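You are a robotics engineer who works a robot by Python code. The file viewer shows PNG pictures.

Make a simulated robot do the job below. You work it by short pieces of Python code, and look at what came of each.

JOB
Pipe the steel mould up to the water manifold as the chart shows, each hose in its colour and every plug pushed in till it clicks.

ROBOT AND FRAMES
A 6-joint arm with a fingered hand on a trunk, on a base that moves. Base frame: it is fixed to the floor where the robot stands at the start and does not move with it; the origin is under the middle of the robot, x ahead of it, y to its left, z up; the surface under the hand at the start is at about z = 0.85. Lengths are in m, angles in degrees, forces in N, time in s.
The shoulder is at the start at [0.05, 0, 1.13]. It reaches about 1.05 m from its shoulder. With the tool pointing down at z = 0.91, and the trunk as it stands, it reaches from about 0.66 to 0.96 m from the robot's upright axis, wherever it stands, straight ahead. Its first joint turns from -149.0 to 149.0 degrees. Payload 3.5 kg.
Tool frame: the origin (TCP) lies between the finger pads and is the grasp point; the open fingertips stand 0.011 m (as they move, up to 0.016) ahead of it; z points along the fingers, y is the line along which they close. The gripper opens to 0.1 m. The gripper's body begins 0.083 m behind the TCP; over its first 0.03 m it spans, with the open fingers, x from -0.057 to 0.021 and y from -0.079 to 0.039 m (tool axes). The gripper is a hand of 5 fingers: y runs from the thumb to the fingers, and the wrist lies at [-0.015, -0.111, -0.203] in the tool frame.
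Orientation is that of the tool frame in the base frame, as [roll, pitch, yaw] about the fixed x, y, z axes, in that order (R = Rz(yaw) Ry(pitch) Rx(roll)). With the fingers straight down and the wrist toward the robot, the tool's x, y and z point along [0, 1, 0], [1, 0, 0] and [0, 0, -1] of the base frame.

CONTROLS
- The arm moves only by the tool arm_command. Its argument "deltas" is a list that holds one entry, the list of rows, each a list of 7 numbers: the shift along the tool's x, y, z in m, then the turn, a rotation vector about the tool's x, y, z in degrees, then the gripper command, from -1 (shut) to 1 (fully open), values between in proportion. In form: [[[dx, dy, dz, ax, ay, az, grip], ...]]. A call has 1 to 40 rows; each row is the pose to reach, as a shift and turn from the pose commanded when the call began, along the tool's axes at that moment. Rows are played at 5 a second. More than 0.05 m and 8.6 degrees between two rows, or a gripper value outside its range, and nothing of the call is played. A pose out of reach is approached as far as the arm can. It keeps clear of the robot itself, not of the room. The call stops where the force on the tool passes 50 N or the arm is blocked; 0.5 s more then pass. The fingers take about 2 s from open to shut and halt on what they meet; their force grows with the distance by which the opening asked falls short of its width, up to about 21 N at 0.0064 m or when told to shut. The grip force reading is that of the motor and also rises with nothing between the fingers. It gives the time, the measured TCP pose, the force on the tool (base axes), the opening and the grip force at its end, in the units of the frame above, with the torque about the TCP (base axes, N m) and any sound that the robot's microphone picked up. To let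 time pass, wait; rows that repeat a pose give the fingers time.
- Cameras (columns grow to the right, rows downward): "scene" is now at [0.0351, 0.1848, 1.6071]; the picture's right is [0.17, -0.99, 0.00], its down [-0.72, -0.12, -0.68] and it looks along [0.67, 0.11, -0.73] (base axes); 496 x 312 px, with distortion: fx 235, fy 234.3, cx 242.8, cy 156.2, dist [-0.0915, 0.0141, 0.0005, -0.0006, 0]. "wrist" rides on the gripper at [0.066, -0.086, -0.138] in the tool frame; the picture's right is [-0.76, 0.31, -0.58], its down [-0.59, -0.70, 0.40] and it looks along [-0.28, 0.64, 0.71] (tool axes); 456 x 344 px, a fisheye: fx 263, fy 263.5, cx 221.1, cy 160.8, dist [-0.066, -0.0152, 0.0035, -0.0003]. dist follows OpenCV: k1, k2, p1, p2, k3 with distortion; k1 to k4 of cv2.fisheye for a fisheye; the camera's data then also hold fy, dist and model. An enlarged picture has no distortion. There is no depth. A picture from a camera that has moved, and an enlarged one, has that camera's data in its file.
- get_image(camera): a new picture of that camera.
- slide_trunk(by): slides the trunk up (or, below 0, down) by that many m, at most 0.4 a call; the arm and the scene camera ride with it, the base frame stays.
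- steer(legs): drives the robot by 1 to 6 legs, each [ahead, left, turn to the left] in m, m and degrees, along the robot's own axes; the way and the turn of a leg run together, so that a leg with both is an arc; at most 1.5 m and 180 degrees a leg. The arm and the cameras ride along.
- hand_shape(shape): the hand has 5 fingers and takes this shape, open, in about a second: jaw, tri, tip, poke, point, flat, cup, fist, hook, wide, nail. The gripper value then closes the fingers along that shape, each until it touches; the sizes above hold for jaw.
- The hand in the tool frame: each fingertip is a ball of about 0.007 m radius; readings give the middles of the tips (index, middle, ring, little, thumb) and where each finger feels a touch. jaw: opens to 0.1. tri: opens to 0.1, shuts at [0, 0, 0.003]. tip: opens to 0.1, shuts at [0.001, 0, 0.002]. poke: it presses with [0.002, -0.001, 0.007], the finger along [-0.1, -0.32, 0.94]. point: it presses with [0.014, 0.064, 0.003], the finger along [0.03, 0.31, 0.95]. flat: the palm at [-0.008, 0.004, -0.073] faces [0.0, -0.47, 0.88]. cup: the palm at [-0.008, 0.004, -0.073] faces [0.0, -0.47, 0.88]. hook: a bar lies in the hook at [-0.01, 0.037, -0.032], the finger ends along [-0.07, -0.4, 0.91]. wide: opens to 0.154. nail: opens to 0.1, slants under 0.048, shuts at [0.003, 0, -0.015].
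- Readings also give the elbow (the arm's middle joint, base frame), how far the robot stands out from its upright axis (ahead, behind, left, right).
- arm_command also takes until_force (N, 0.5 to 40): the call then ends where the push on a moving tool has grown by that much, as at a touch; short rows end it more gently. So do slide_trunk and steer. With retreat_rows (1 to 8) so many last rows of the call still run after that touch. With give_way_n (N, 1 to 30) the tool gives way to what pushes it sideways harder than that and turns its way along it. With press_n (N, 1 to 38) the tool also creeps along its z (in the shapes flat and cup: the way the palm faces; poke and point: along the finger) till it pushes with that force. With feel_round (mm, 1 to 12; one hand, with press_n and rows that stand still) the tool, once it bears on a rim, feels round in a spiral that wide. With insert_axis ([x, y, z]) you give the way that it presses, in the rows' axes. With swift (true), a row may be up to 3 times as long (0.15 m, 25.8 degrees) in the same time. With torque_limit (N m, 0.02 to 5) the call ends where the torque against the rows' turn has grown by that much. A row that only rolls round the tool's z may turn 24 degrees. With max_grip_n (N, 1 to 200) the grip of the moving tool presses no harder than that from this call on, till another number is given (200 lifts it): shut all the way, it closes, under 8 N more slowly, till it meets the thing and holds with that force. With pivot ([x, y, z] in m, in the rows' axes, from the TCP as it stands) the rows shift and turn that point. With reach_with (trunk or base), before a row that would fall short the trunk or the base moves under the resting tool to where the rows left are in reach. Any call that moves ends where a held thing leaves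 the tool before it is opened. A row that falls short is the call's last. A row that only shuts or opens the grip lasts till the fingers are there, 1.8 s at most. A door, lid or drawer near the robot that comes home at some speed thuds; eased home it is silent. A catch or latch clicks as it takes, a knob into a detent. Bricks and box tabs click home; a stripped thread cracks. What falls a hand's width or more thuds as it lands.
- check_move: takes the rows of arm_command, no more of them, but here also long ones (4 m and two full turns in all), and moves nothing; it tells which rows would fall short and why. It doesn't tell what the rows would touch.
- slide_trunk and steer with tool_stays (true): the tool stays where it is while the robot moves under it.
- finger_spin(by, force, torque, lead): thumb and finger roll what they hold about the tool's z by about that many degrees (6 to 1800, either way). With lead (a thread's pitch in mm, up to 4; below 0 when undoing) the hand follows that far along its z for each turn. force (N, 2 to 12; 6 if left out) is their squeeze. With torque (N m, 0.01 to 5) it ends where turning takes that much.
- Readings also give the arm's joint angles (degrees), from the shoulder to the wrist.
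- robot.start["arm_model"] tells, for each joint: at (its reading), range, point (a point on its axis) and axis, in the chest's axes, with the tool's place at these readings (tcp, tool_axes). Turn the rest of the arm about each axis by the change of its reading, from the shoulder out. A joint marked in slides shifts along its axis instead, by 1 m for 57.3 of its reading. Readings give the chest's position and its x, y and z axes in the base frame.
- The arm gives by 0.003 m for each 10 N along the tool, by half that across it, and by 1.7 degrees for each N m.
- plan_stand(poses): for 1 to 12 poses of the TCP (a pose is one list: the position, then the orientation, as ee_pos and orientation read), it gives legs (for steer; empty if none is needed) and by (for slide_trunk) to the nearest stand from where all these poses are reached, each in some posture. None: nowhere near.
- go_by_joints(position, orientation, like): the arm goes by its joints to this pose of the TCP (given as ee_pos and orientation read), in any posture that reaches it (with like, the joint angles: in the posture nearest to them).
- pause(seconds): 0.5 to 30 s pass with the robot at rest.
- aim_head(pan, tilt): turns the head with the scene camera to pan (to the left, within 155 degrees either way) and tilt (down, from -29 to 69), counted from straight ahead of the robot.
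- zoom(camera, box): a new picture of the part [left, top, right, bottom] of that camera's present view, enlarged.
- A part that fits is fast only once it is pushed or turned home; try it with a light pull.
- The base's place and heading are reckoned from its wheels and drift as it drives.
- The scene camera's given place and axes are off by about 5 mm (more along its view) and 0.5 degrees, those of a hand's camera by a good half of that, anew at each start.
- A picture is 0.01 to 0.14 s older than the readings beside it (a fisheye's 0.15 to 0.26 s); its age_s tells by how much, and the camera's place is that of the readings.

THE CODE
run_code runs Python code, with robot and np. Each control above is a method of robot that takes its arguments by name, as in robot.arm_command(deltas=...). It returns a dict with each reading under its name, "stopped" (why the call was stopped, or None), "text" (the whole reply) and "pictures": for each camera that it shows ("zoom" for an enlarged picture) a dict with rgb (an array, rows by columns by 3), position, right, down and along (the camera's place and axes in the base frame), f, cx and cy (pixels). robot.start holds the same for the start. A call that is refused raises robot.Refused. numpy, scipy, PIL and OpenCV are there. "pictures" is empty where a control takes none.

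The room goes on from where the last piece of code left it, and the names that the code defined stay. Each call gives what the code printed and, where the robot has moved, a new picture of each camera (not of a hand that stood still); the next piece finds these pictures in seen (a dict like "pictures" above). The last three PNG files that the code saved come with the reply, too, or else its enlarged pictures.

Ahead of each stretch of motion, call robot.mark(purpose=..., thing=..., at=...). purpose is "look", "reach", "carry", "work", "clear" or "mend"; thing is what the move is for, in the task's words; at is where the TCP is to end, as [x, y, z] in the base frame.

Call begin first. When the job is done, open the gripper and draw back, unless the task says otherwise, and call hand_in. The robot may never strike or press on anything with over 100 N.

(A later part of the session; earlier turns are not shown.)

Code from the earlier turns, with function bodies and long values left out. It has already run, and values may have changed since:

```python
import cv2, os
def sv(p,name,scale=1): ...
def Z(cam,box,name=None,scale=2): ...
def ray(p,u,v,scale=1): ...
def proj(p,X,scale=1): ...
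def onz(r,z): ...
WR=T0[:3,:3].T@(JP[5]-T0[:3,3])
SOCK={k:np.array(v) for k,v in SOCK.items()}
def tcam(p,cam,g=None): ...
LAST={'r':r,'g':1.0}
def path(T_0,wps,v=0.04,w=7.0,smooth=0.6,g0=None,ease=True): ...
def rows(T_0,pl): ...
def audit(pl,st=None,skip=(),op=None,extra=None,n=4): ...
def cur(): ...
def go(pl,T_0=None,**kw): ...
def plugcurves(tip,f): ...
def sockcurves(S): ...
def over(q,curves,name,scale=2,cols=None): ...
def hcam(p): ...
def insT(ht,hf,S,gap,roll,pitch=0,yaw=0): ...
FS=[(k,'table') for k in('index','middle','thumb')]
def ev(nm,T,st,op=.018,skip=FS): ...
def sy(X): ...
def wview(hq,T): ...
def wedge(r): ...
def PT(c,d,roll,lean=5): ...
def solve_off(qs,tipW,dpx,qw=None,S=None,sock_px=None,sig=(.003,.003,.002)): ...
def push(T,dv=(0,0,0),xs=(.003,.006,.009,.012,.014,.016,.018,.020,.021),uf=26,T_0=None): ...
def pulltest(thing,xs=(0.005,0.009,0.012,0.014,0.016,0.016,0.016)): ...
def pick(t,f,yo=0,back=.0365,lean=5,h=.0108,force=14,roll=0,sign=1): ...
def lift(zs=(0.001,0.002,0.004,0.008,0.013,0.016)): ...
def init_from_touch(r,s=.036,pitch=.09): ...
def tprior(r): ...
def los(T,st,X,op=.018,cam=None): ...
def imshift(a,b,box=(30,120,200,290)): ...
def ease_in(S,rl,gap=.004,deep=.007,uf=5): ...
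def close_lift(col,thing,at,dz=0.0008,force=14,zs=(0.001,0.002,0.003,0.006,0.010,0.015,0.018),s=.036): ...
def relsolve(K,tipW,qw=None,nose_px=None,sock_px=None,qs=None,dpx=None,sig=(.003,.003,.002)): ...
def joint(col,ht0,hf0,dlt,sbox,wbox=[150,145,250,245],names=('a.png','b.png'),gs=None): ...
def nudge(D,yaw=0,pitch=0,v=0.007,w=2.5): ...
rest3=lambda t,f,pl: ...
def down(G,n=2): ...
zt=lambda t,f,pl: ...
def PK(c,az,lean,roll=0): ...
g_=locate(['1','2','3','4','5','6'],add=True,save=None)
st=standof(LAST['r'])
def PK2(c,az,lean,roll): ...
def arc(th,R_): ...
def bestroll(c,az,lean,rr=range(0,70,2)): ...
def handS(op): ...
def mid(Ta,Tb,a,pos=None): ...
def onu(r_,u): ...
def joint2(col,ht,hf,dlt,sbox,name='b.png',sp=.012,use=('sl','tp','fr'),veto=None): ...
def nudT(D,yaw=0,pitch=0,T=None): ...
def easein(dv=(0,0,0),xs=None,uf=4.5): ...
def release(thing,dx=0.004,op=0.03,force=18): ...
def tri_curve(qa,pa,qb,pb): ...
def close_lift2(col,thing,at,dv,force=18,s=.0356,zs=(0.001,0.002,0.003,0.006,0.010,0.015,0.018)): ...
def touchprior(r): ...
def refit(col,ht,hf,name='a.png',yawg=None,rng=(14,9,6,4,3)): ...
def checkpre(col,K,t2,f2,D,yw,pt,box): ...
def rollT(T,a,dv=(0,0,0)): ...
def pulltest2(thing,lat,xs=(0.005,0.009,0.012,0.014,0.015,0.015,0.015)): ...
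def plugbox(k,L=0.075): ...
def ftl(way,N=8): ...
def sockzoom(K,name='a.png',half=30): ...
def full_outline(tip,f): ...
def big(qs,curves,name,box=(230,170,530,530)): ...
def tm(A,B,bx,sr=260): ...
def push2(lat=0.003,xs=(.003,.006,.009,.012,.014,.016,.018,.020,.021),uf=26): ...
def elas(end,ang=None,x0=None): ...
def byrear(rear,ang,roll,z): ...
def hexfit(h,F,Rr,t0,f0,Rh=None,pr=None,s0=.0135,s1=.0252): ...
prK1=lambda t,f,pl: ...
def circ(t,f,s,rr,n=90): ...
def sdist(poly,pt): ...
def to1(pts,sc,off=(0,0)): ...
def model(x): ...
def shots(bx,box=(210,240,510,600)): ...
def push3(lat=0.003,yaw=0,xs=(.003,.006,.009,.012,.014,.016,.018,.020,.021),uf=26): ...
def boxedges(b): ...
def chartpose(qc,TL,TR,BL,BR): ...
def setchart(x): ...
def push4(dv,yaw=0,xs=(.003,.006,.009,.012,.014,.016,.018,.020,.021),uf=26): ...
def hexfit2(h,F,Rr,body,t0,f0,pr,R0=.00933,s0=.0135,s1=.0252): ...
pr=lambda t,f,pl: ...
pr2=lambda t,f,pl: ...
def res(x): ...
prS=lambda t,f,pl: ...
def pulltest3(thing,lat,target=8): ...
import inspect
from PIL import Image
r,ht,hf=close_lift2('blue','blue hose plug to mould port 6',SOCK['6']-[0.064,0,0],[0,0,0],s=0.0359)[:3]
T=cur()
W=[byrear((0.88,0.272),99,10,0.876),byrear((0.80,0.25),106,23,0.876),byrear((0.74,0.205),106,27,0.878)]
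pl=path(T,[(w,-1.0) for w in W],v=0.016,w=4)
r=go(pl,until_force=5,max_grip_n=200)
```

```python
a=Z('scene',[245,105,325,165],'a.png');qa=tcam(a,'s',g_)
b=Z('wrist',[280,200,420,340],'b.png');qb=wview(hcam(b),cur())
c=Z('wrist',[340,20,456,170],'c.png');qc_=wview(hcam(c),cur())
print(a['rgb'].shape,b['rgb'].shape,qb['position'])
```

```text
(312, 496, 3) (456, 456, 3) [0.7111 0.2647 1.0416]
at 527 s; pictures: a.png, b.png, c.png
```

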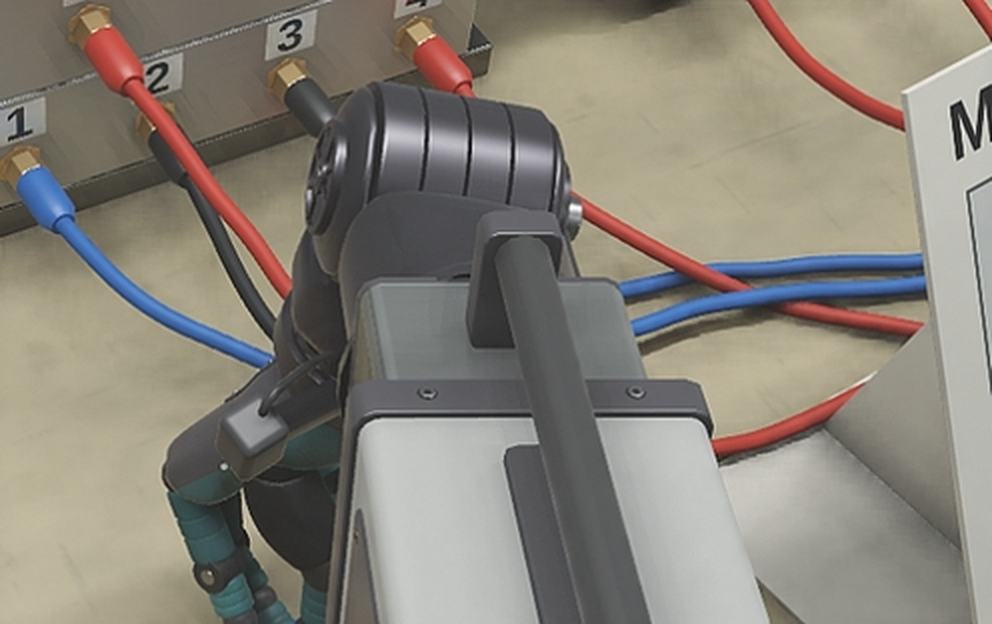

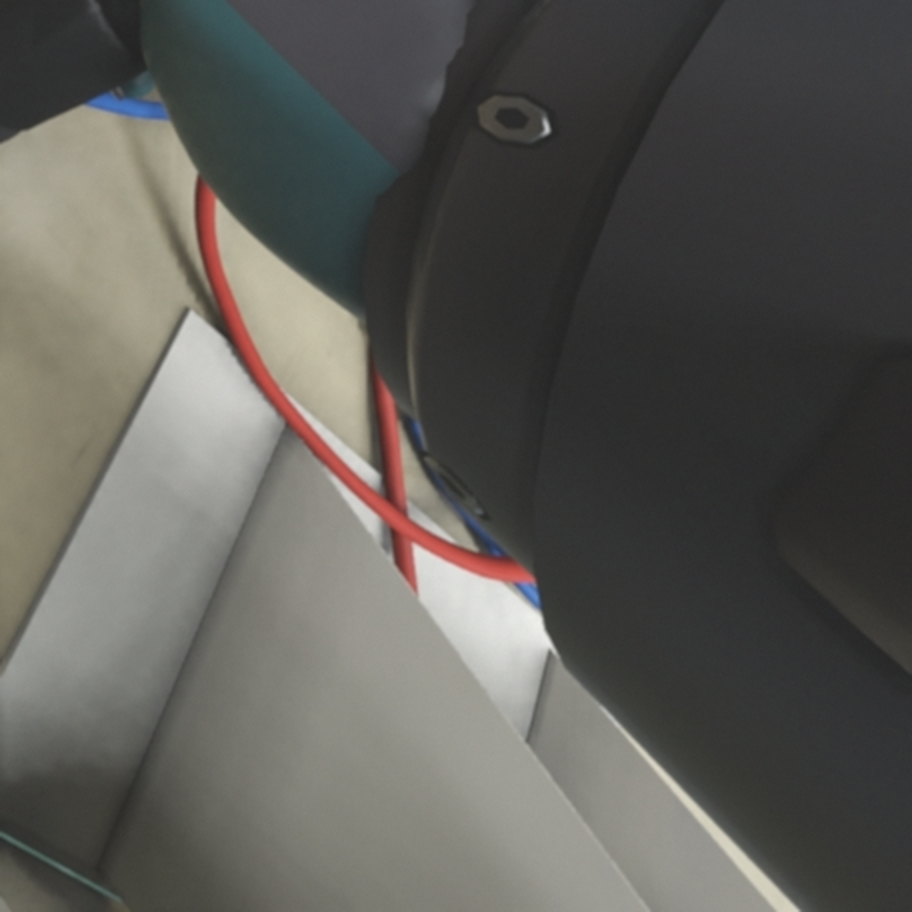

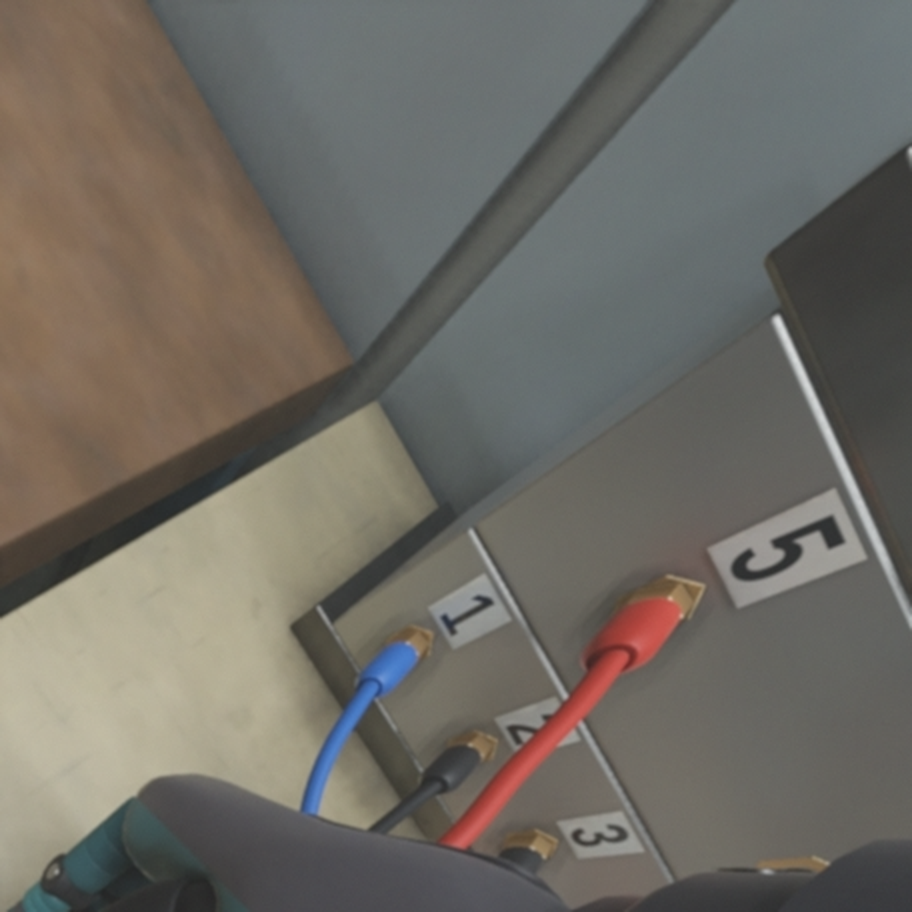

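```python
for nm,pts,q,zs in [('B2 wrist',[(90,100),(130,108),(168,110)],qb,(0.856,0.866,0.876)),('R2 wrist',[(205,185),(215,280),(290,415),(400,520),(520,572)],qb,(0.856,0.876)),('shadow',[(135,170),(190,280)],qb,(0.851,)),
  ('B2 scene',[(622,291),(720,271),(820,263),(920,261)],qa,(0.856,)),('B1 scene',[(150,305),(210,337),(270,362),(637,327),(720,304),(920,286)],qa,(0.856,0.866)),('black',[(230,270),(272,330)],qa,(0.866,0.876)),('R2 scene',[(716,447),(800,425),(865,388)],qa,(0.856,))]:
    for z in zs: print(nm,z,[onz(ray(q,*c,2),z)[:2].round(3).tolist() for c in pts])
T=cur();print('rear',T[:3,:3]@(ht-hf*.055)+T[:3,3])
t_,f_=refit('blue',ht,hf)
```

```text
B2 wrist 0.856 [[0.774, 0.137], [0.787, 0.119], [0.802, 0.103]]
B2 wrist 0.866 [[0.771, 0.143], [0.783, 0.127], [0.797, 0.111]]
B2 wrist 0.876 [[0.767, 0.15], [0.779, 0.134], [0.792, 0.12]]
R2 wrist 0.856 [[0.793, 0.062], [0.767, 0.027], [0.755, -0.053], [0.765, -0.149], [0.801, -0.251]]
R2 wrist 0.876 [[0.785, 0.084], [0.761, 0.052], [0.75, -0.019], [0.759, -0.105], [0.791, -0.195]]
shadow 0.851 [[0.772, 0.092], [0.759, 0.032]]
B2 scene 0.856 [[0.861, -0.021], [0.853, -0.069], [0.837, -0.114], [0.818, -0.158]]
B1 scene 0.856 [[0.947, 0.181], [0.917, 0.165], [0.892, 0.148], [0.839, -0.014], [0.835, -0.057], [0.805, -0.148]]
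B1 scene 0.866 [[0.938, 0.186], [0.909, 0.17], [0.885, 0.153], [0.833, -0.008], [0.828, -0.05], [0.799, -0.139]]
black 0.866 [[0.942, 0.143], [0.901, 0.143]]
black 0.876 [[0.934, 0.147], [0.893, 0.148]]
R2 scene 0.856 [[0.765, -0.006], [0.759, -0.047], [0.765, -0.086]]
rear [0.7397 0.2052 0.8792]
edges 72 rms 0.81 prior [-1.   0.3] tip [ 0.0375 -0.0003  0.0051] dir [0.996  0.0334 0.0827] ctr [-0.0004 -0.0015  0.0019]
at 527 s; pictures: a.png
```

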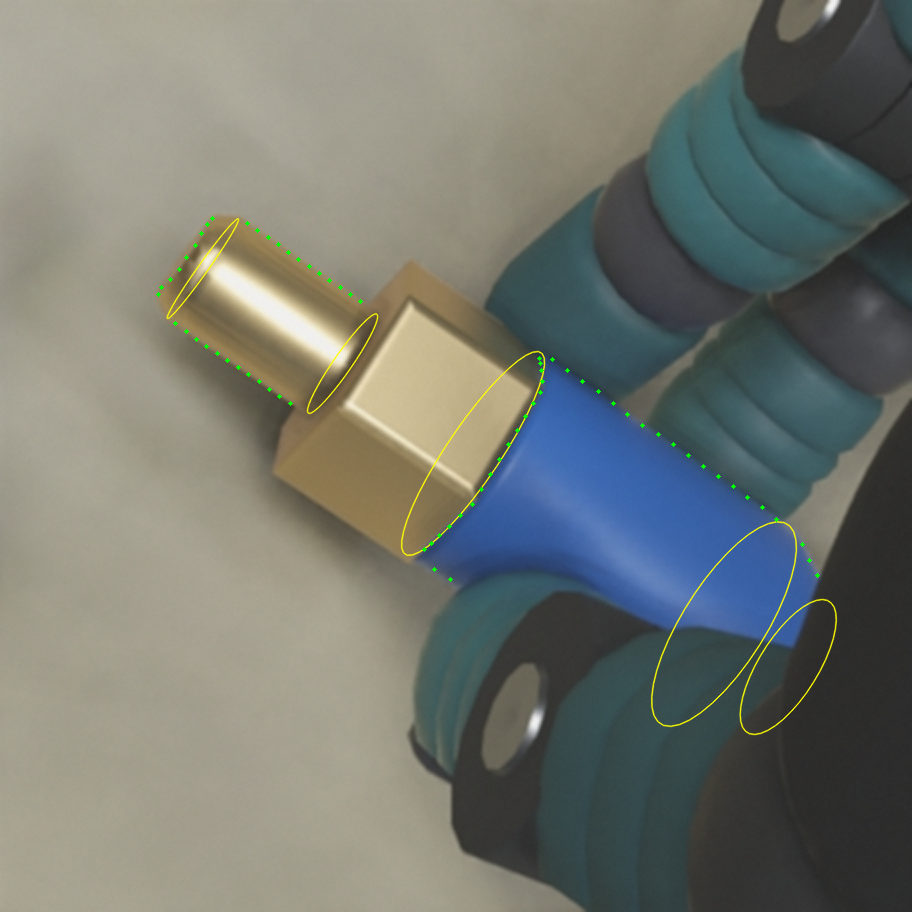

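```python
ht,hf=t_,f_
T=cur()
W=[byrear((0.745,0.178),86,28,0.912),byrear((0.775,0.145),58,30,0.95),byrear((0.825,0.10),30,33,0.98),byrear((0.885,0.06),9,35,0.98),insT(ht,hf,SOCK['6'],0.03,36)]
for i,w in enumerate(W): ev(str(i),w,st);print(w[:3,3],np.linalg.norm((w[:3,3]+w[:3,:3]@WR)[:2]-np.array(st[:2])))
pl=path(T,[(w,-1.0) for w in W],v=0.012,w=5)
audit(pl,skip=FS)
print(robot.check_move(deltas=[rows(T,pl)])['text'])
for roll in (25,30,33,36,40,44):
    for gap in (0.03,-0.0135):
        w=insT(ht,hf,SOCK['6'],gap,roll);ev('roll %d gap %.3f'%(roll,gap),w,st)
    w=insT(ht,hf,SOCK['6'],0.007,roll);print('    los sock',los(w,st,SOCK['6']),'plug',los(w,st,SOCK['6']-[.025,0,0]))
```

```text
0 [ 24.  82.   3.   8. -76. -24.] m 13.5 [(0.0751, 'ring', 'table'), (0.0852, 'wrist', 'chart')]
[0.7485 0.1951 0.913 ] 0.569029791378693
    1 [ 26.  86.   5.   5. -79.   3.] m 24.2 [(0.0755, 'wrist', 'chart'), (0.0807, 'fore', 'chart')]
[0.7861 0.1584 0.9509] 0.6098248179319257
    2 [ 28.  89.   9.   2. -84.  30.] m 31.4 [(0.0831, 'boom', 'chart'), (0.0836, 'fore', 'chart')]
[0.8411 0.1066 0.9808] 0.6759394980350012
    3 [ 29.  89.  12.   2. -84.  50.] m 30.6 [(0.0653, 'index', 'p3'), (0.0728, 'index', 'p4')]
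[0.9024 0.0604 0.9807] 0.743231112065325
    4 [ 28.  88.  15.   2. -84.  59.] m 18.1 [(0.0418, 'middle', 'p4'), (0.0433, 'index', 'p4')]
[0.9519 0.0368 0.9657] 0.7934149247148091
30 rows; clear [(0.0415, 29, ('middle', 'p4')), (0.0429, 29, ('index', 'p4')), (0.0438, 0, ('ring', 'table')), (0.051, 29, ('index', 'mould'))]
 qmin [ 22.  78.   0.   2.   2. -84. -42.] qmax [ 29.  90.   0.  15.  11. -75.  59.] maxstep [1. 1. 0. 1. 1. 1. 5.]
every row is in reach
fingertips at the last pose, as now bent (base frame): [[0.965, 0.095, 0.956], [0.948, 0.095, 0.954], [0.929, 0.084, 1.018], [0.919, 0.079, 1.023], [0.954, 0.116, 0.971]]
    roll 25 gap 0.030 [ 25.  88.  14.  -8. -78.  63.] m 24.5 [(0.0441, 'middle', 'p4'), (0.0456, 'index', 'p4')]
    roll 25 gap -0.013 [ 24.  88.  16.  -8. -79.  65.] m 13.5 [(0.0075, 'index', 'mould'), (0.0159, 'thumb', 'mould')]
    los sock [(0.006, 'thumb'), (0.014, 'boom'), (0.029, 'index')] plug [(-0.008, 'thumb'), (0.006, 'boom'), (0.012, 'index')]
    roll 30 gap 0.030 [ 27.  88.  15.  -4. -81.  61.] m 21.7 [(0.043, 'middle', 'p4'), (0.0445, 'index', 'p4')]
    roll 30 gap -0.013 [ 25.  88.  17.  -4. -81.  63.] m 10.8 [(0.0075, 'index', 'mould'), (0.0154, 'palm', 'mould')]
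    los sock [(0.008, 'thumb'), (0.028, 'boom'), (0.029, 'index')] plug [(-0.007, 'thumb'), (0.012, 'index'), (0.019, 'boom')]
    roll 33 gap 0.030 [ 27.  88.  15.  -1. -82.  60.] m 19.9 [(0.0424, 'middle', 'p4'), (0.0439, 'index', 'p4')]
    roll 33 gap -0.013 [ 26.  88.  17.  -1. -82.  62.] m 9.2 [(0.0075, 'index', 'mould'), (0.0142, 'palm', 'mould')]
    los sock [(0.009, 'thumb'), (0.03, 'index'), (0.036, 'boom')] plug [(-0.006, 'thumb'), (0.012, 'index'), (0.025, 'middle')]
    roll 36 gap 0.030 [ 28.  88.  15.   2. -84.  59.] m 18.1 [(0.0418, 'middle', 'p4'), (0.0433, 'index', 'p4')]
    roll 36 gap -0.013 [ 27.  88.  18.   2. -84.  61.] m 7.4 [(0.0075, 'index', 'mould'), (0.0133, 'palm', 'mould')]
    los sock [(0.01, 'thumb'), (0.03, 'index'), (0.043, 'ring')] plug [(-0.005, 'thumb'), (0.012, 'index'), (0.025, 'middle')]
    roll 40 gap 0.030 [ 29.  88.  16.   5. -86.  58.] m 15.7 [(0.0412, 'middle', 'p4'), (0.0425, 'index', 'p4')]
    roll 40 gap -0.013 [ 28.  88.  18.   5. -86.  60.] m 5.1 [(0.0075, 'index', 'mould'), (0.0126, 'palm', 'mould')]
    los sock [(0.012, 'thumb'), (0.03, 'index'), (0.044, 'middle')] plug [(-0.003, 'thumb'), (0.012, 'index'), (0.025, 'middle')]
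    roll 44 gap 0.030 [ 30.  88.  16.   9. -88.  58.] m 13.2 [(0.0406, 'middle', 'p4'), (0.0419, 'index', 'p4')]
    roll 44 gap -0.013 [ 29.  88.  18.   9. -87.  59.] m 2.7 [(0.0075, 'index', 'mould'), (0.0125, 'palm', 'mould')]
    los sock [(0.013, 'thumb'), (0.03, 'index'), (0.044, 'middle')] plug [(-0.002, 'thumb'), (0.012, 'index'), (0.025, 'middle')]
at 527 s; pictures: scene, wrist
```

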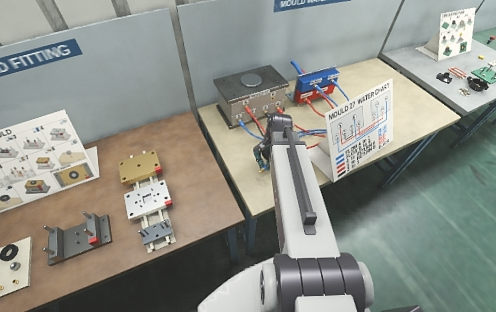

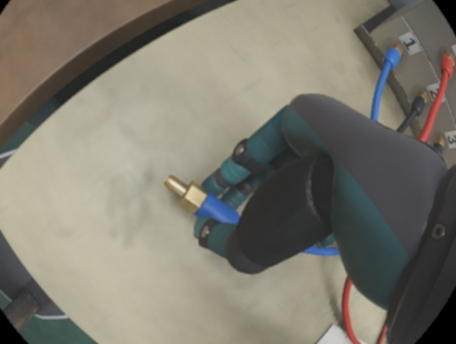

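```python
W=[byrear((0.745,0.178),86,28,0.912),byrear((0.775,0.145),58,30,0.95),byrear((0.828,0.098),30,31,0.98)]
pl=path(cur(),[(w,-1.0) for w in W],v=0.012,w=5)
r=go(pl,until_force=5);wedge(r)
a=Z('scene',[215,60,375,170],'a.png')
Image.fromarray(robot.get_image(camera='wrist')['pictures']['wrist']['rgb']).resize((912,688),Image.LANCZOS).save('b.png')
```

```text
tcp [0.8461 0.1054 0.9808] F [-0.4  0.1  0.4] {'stopped': None, 'clock': 534.9, 'torque': [0.02, -0.03, -0.02], 'opening': 0.0112, 'gripper_force': 20.4, 'touch': [[0.008, 0.008, 0.0033], [-0.0089, 0.0088, 0.0031], None, None, [-0.0005, -0.0093, 0.0034]], "joints allow a turn about the tool's z of": [60.0, -80.0]} q [27.2, 89.6, 0.0, 8.5, 1.4, -82.1, 30.2] chestz 1.2143
  tips [[0.008, 0.0129, 0.0024], [-0.0087, 0.0127, 0.0043], [-0.0005, -0.0145, 0.0028]]
  touch-tip mm [[0.0, -4.9, 0.9], [-0.2, -3.9, -1.2], [0.0, 5.2, 0.6]]
at 535 s; pictures: scene, wrist, a.png, b.png
```

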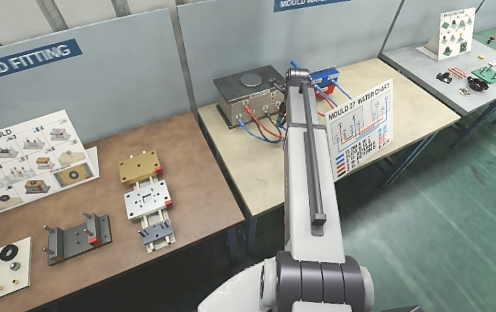

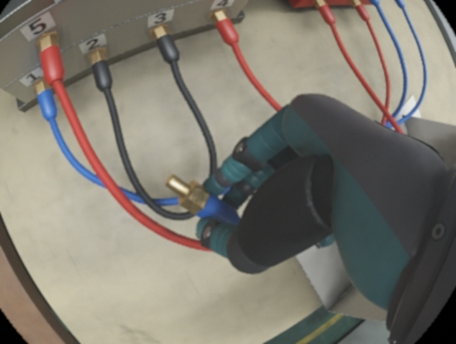

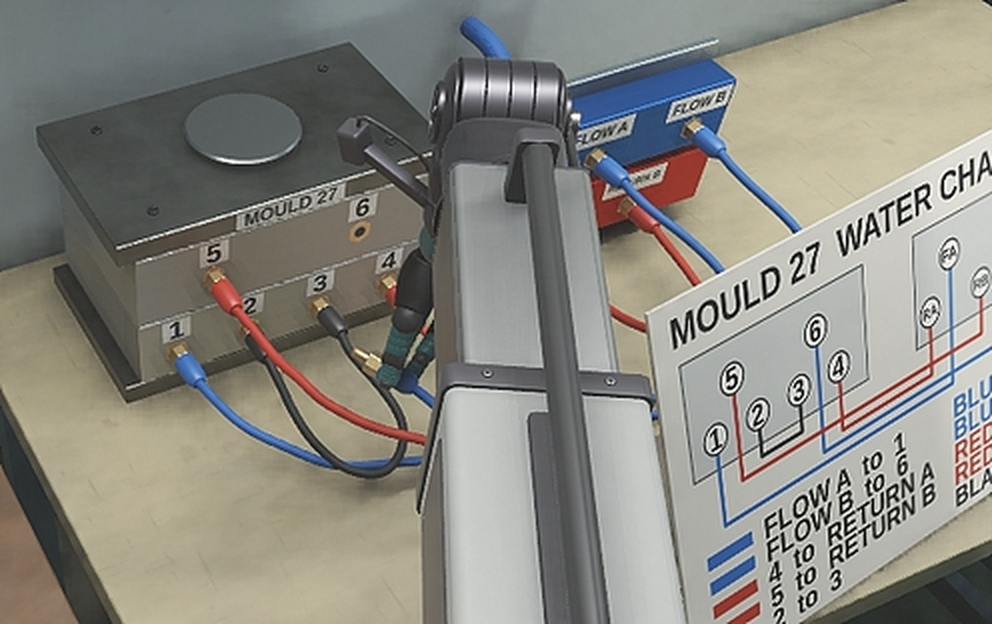

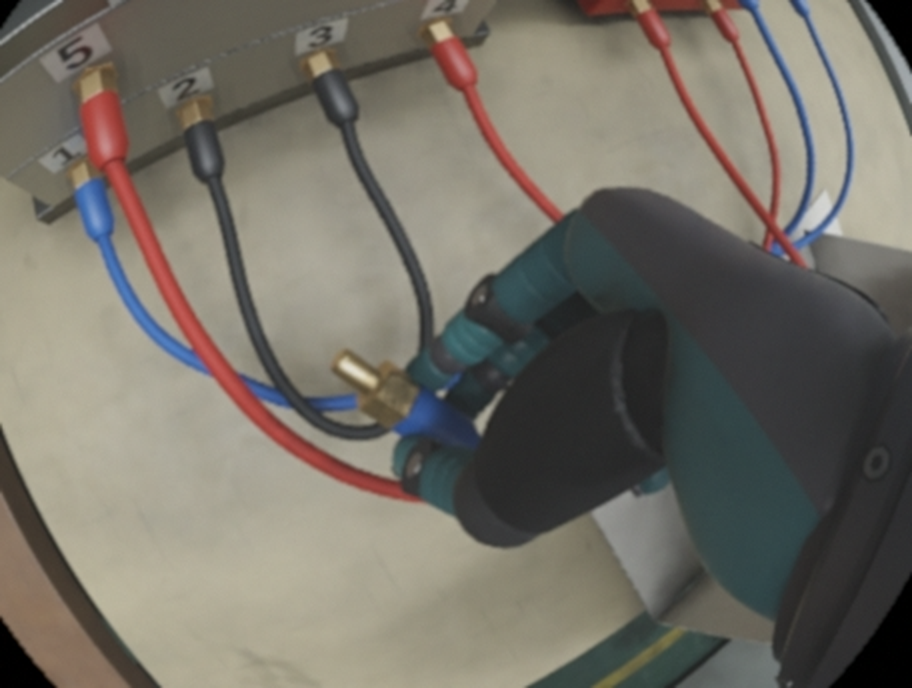

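```python
W=[byrear((0.885,0.06),9,32,0.977),insT(ht,hf,SOCK['6'],0.028,32)]
pl=path(cur(),[(w,-1.0) for w in W],v=0.012,w=5);audit(pl)
r=go(pl,until_force=5);wedge(r)
a=Z('scene',[215,60,375,170],'c.png')
t_,f_=refit('blue',ht,hf,'b.png')
p,q=sockzoom('6')
```

```text
13 rows; clear [(0.0422, 12, ('middle', 'p4')), (0.0437, 12, ('index', 'p4')), (0.049, 12, ('index', 'mould')), (0.0549, 12, ('palm', 'mould'))]
 qmin [ 27.  88.   0.   9.  -2. -82.  31.] qmax [ 28.  90.   0.  15.   1. -82.  61.] maxstep [0. 0. 0. 1. 0. 0. 3.]
tcp [0.9536 0.0386 0.9663] F [ 0.3  0.4 -0.1] {'stopped': None, 'clock': 541.1, 'torque': [0.02, -0.03, -0.01], 'opening': 0.0115, 'gripper_force': 20.6, 'touch': [[0.0084, 0.0083, 0.003], [-0.0092, 0.0086, 0.0028], None, None, [-0.0019, -0.0101, 0.003]], "joints allow a turn about the tool's z of": [40.0, -120.0]} q [26.9, 88.4, 0.0, 14.9, -1.7, -81.4, 60.7] chestz 1.214
  tips [[0.008, 0.0124, 0.0031], [-0.0093, 0.0108, 0.0034], [-0.0005, -0.0129, 0.0033]]
  touch-tip mm [[0.4, -4.1, -0.1], [0.1, -2.2, -0.6], [-1.4, 2.8, -0.3]]
edges 65 rms 0.8 prior [-2.   0.5] tip [ 0.0374 -0.0028 -0.0008] dir [ 0.996  -0.0374 -0.0816] ctr [-0.0005 -0.0014  0.0023]
model px [[490.9066 472.5749]]
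at 541 s; pictures: scene, wrist, c.png, b.png, a.png
```

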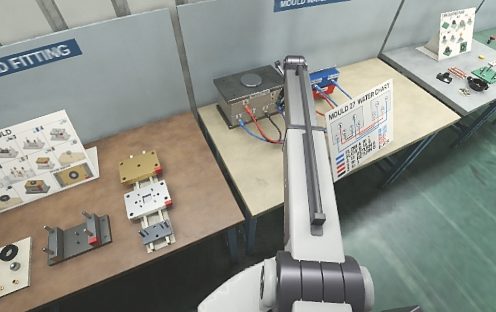

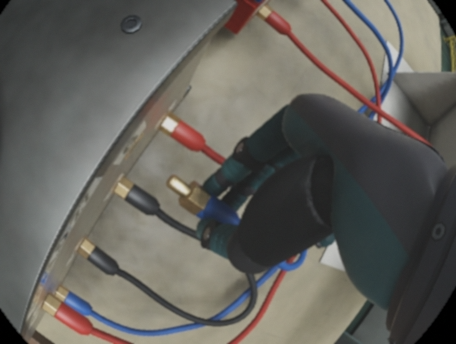

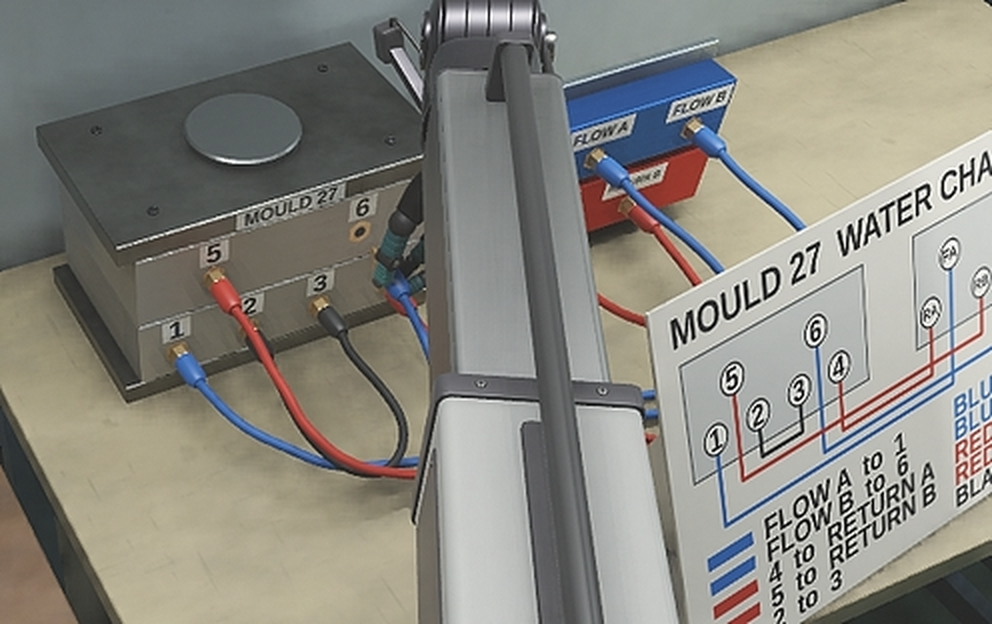

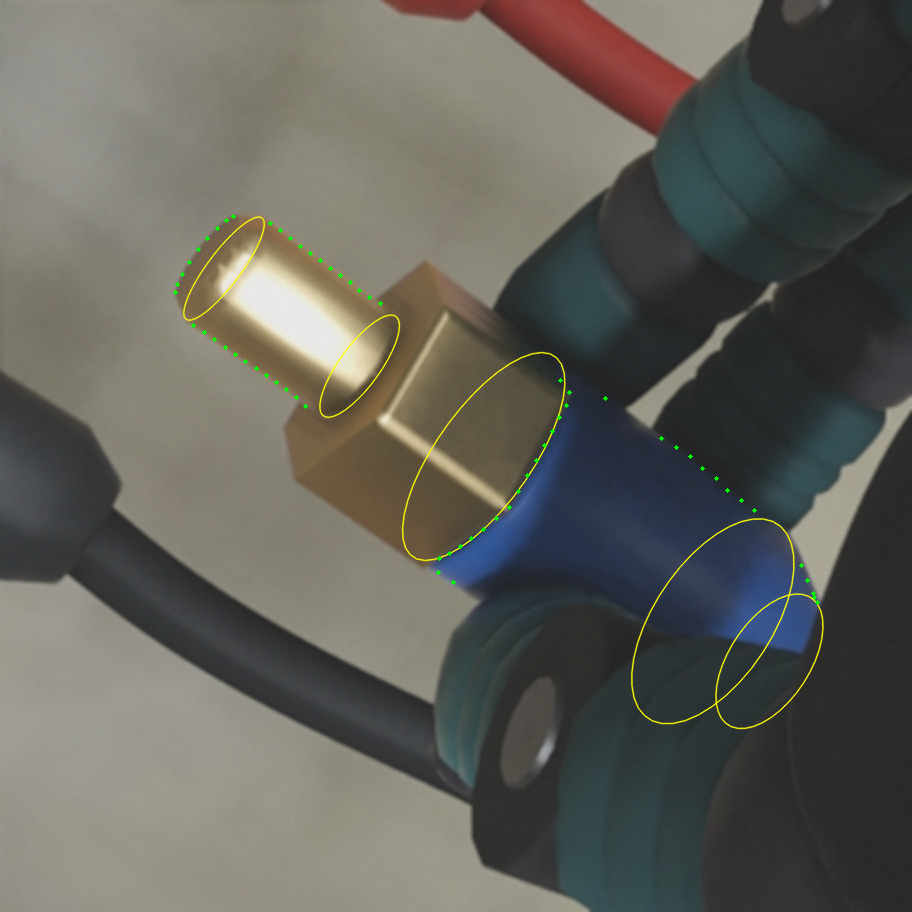

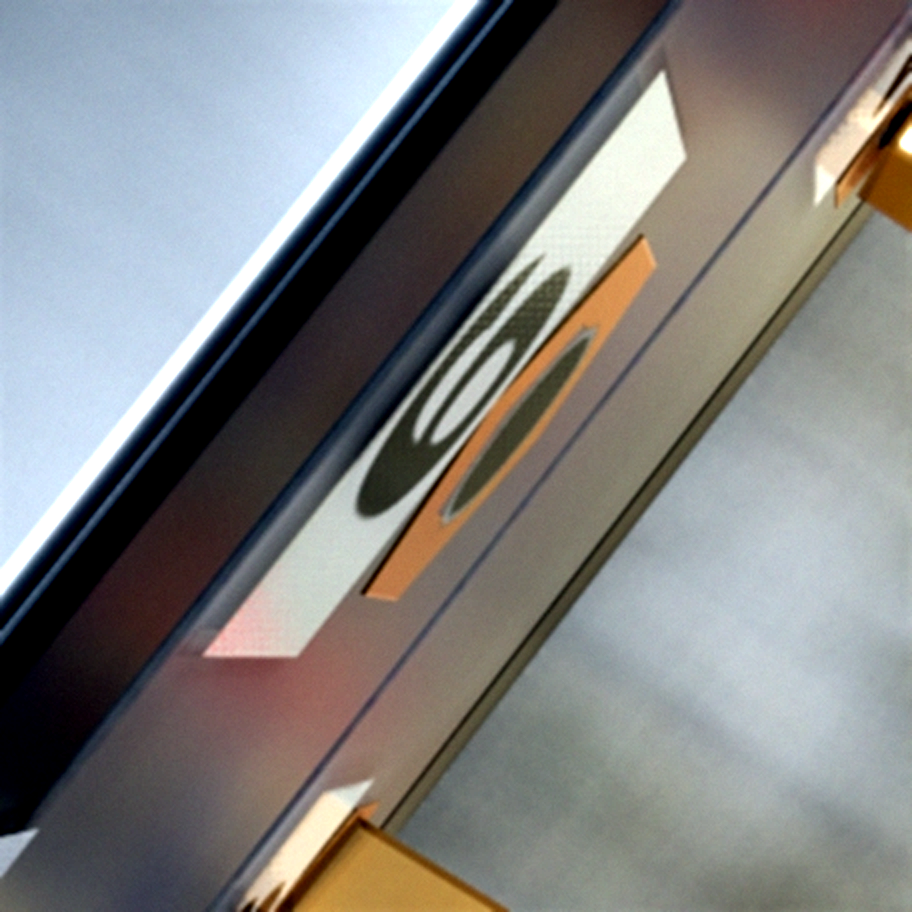

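```python
dlt=SOCK['6']-onz(ray(q,518.5,425,2),SOCK['6'][2]);print('dlt',dlt)
ht1,hf1=t_,f_
acc=[]
for i in range(4): pz=Z('wrist',[160,165,220,225]);acc.append(pz['rgb'].astype(float))
hz=hcam(pz);im=np.clip((np.mean(acc,0)/255)**0.7*300,0,255).astype(np.uint8);Image.fromarray(cv2.resize(im,None,fx=2,fy=2,interpolation=cv2.INTER_CUBIC)).save('a.png')
full=robot.get_image(camera='scene')['pictures']['scene'];uv=proj(tcam(full,'s',g_),SOCK['6']-[.035,0,0])[0];print(uv)
sbox=[int(uv[0]-14),int(uv[1]-12),int(uv[0]+14),int(uv[1]+12)];print(sbox)
acc=[]
for i in range(5): ps=Z('scene',sbox);acc.append(ps['rgb'].astype(float))
qs=tcam(ps,'s',g_);qs['rgb']=np.clip((np.mean(acc,0)-20)*2.0,0,255).astype(np.uint8)
T=cur();tw=T[:3,:3]@ht1+T[:3,3]+dlt;fw=T[:3,:3]@hf1;print(tw,fw)
sv(qs,'b.png',2);over(qs,plugcurves(tw,fw)+sockcurves(SOCK['6']),'c.png')
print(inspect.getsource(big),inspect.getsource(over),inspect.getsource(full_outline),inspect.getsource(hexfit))
```

```text
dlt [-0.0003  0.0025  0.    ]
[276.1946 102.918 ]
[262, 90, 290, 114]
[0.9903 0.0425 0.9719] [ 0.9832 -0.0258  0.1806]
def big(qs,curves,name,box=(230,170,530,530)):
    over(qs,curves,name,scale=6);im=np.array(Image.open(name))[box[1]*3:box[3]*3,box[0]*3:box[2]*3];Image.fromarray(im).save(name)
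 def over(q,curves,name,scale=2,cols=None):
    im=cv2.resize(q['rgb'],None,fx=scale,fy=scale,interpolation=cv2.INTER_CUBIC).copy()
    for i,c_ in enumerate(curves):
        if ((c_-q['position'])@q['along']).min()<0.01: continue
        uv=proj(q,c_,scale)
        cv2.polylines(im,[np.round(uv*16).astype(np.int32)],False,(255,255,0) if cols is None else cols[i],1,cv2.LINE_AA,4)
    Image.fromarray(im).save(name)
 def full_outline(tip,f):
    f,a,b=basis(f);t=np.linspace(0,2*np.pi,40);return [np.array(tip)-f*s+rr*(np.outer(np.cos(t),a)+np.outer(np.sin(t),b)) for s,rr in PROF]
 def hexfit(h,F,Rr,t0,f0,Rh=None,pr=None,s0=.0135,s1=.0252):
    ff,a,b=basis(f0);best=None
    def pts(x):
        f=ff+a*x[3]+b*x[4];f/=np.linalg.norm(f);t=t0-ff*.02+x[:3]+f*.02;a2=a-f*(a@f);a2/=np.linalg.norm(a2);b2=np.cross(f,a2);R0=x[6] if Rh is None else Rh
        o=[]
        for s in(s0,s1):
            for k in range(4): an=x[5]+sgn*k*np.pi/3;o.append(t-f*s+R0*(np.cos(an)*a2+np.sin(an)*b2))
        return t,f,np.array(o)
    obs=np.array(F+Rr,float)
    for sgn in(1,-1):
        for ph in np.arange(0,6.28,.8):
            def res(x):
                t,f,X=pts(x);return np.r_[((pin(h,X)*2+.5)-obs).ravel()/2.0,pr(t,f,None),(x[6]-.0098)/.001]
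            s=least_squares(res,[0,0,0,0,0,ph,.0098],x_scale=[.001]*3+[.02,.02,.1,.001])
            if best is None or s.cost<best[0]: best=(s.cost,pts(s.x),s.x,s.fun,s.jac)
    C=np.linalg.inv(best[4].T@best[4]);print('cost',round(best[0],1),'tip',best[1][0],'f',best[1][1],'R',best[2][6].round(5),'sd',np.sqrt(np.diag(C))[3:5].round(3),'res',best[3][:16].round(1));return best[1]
at 541 s; pictures: a.png, b.png, c.png
```

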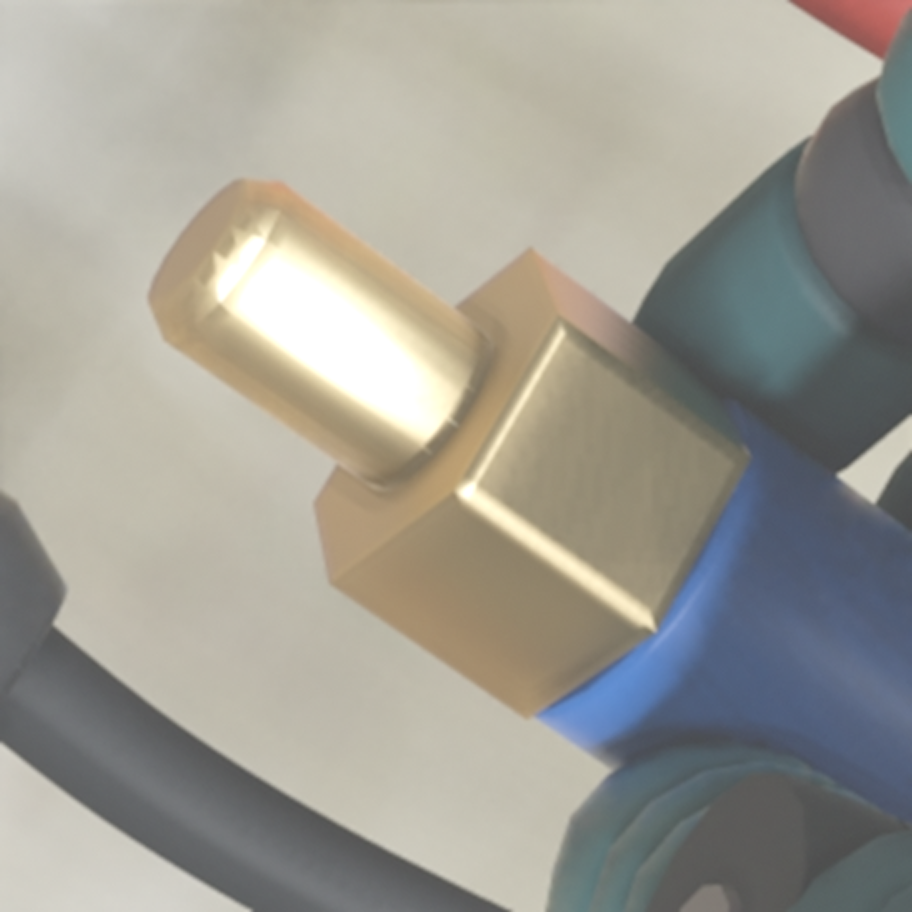

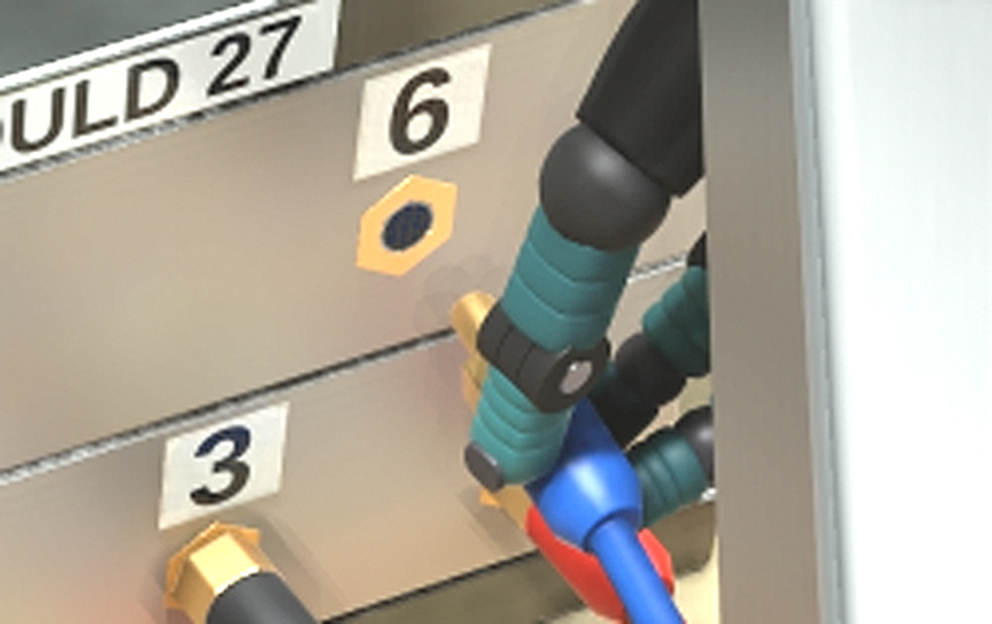

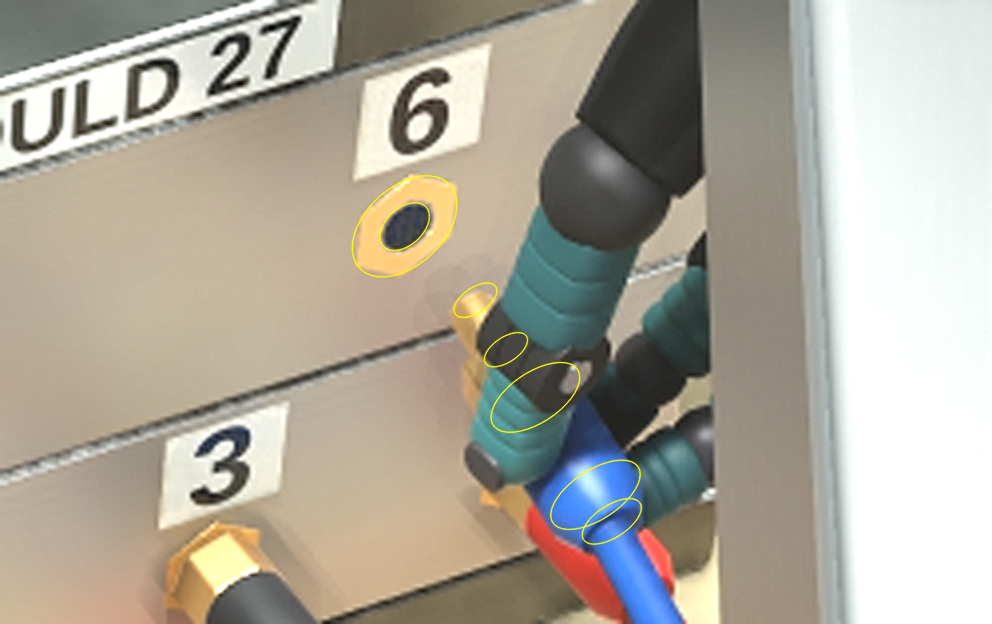

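```python
y,pr=touchprior(LAST['r'])
t3,f3=hexfit2(hz,[(532,247),(563,320),(461,493),(331,584)],[None,(751,455),(655,632),(528,718)],None,ht1,hf1,pr)
T=cur();print('world',T[:3,:3]@t3+T[:3,3]+dlt,T[:3,:3]@f3)
over(hz,full_outline(t3,f3),'a.png')
tw=T[:3,:3]@t3+T[:3,3]+dlt;fw=T[:3,:3]@f3
big(qs,full_outline(tw,fw)+sockcurves(SOCK['6']),'b.png',(340,160,680,580))
big(qs,[],'c.png',(340,160,680,580))
```

```text
cost 2.8 2.8 [ 0.0368 -0.0024 -0.0002] [ 0.996  -0.0406 -0.0795] [-0.2 -0.2 -0.5 -1.  -0.4  0.2  0.7  0.1  0.1  1.1  0.8  0.2 -0.3 -0.6 -0.4  1.1]
world [0.9898 0.0425 0.9711] [ 0.9833 -0.0221  0.1806]
at 541 s; pictures: a.png, b.png, c.png
```

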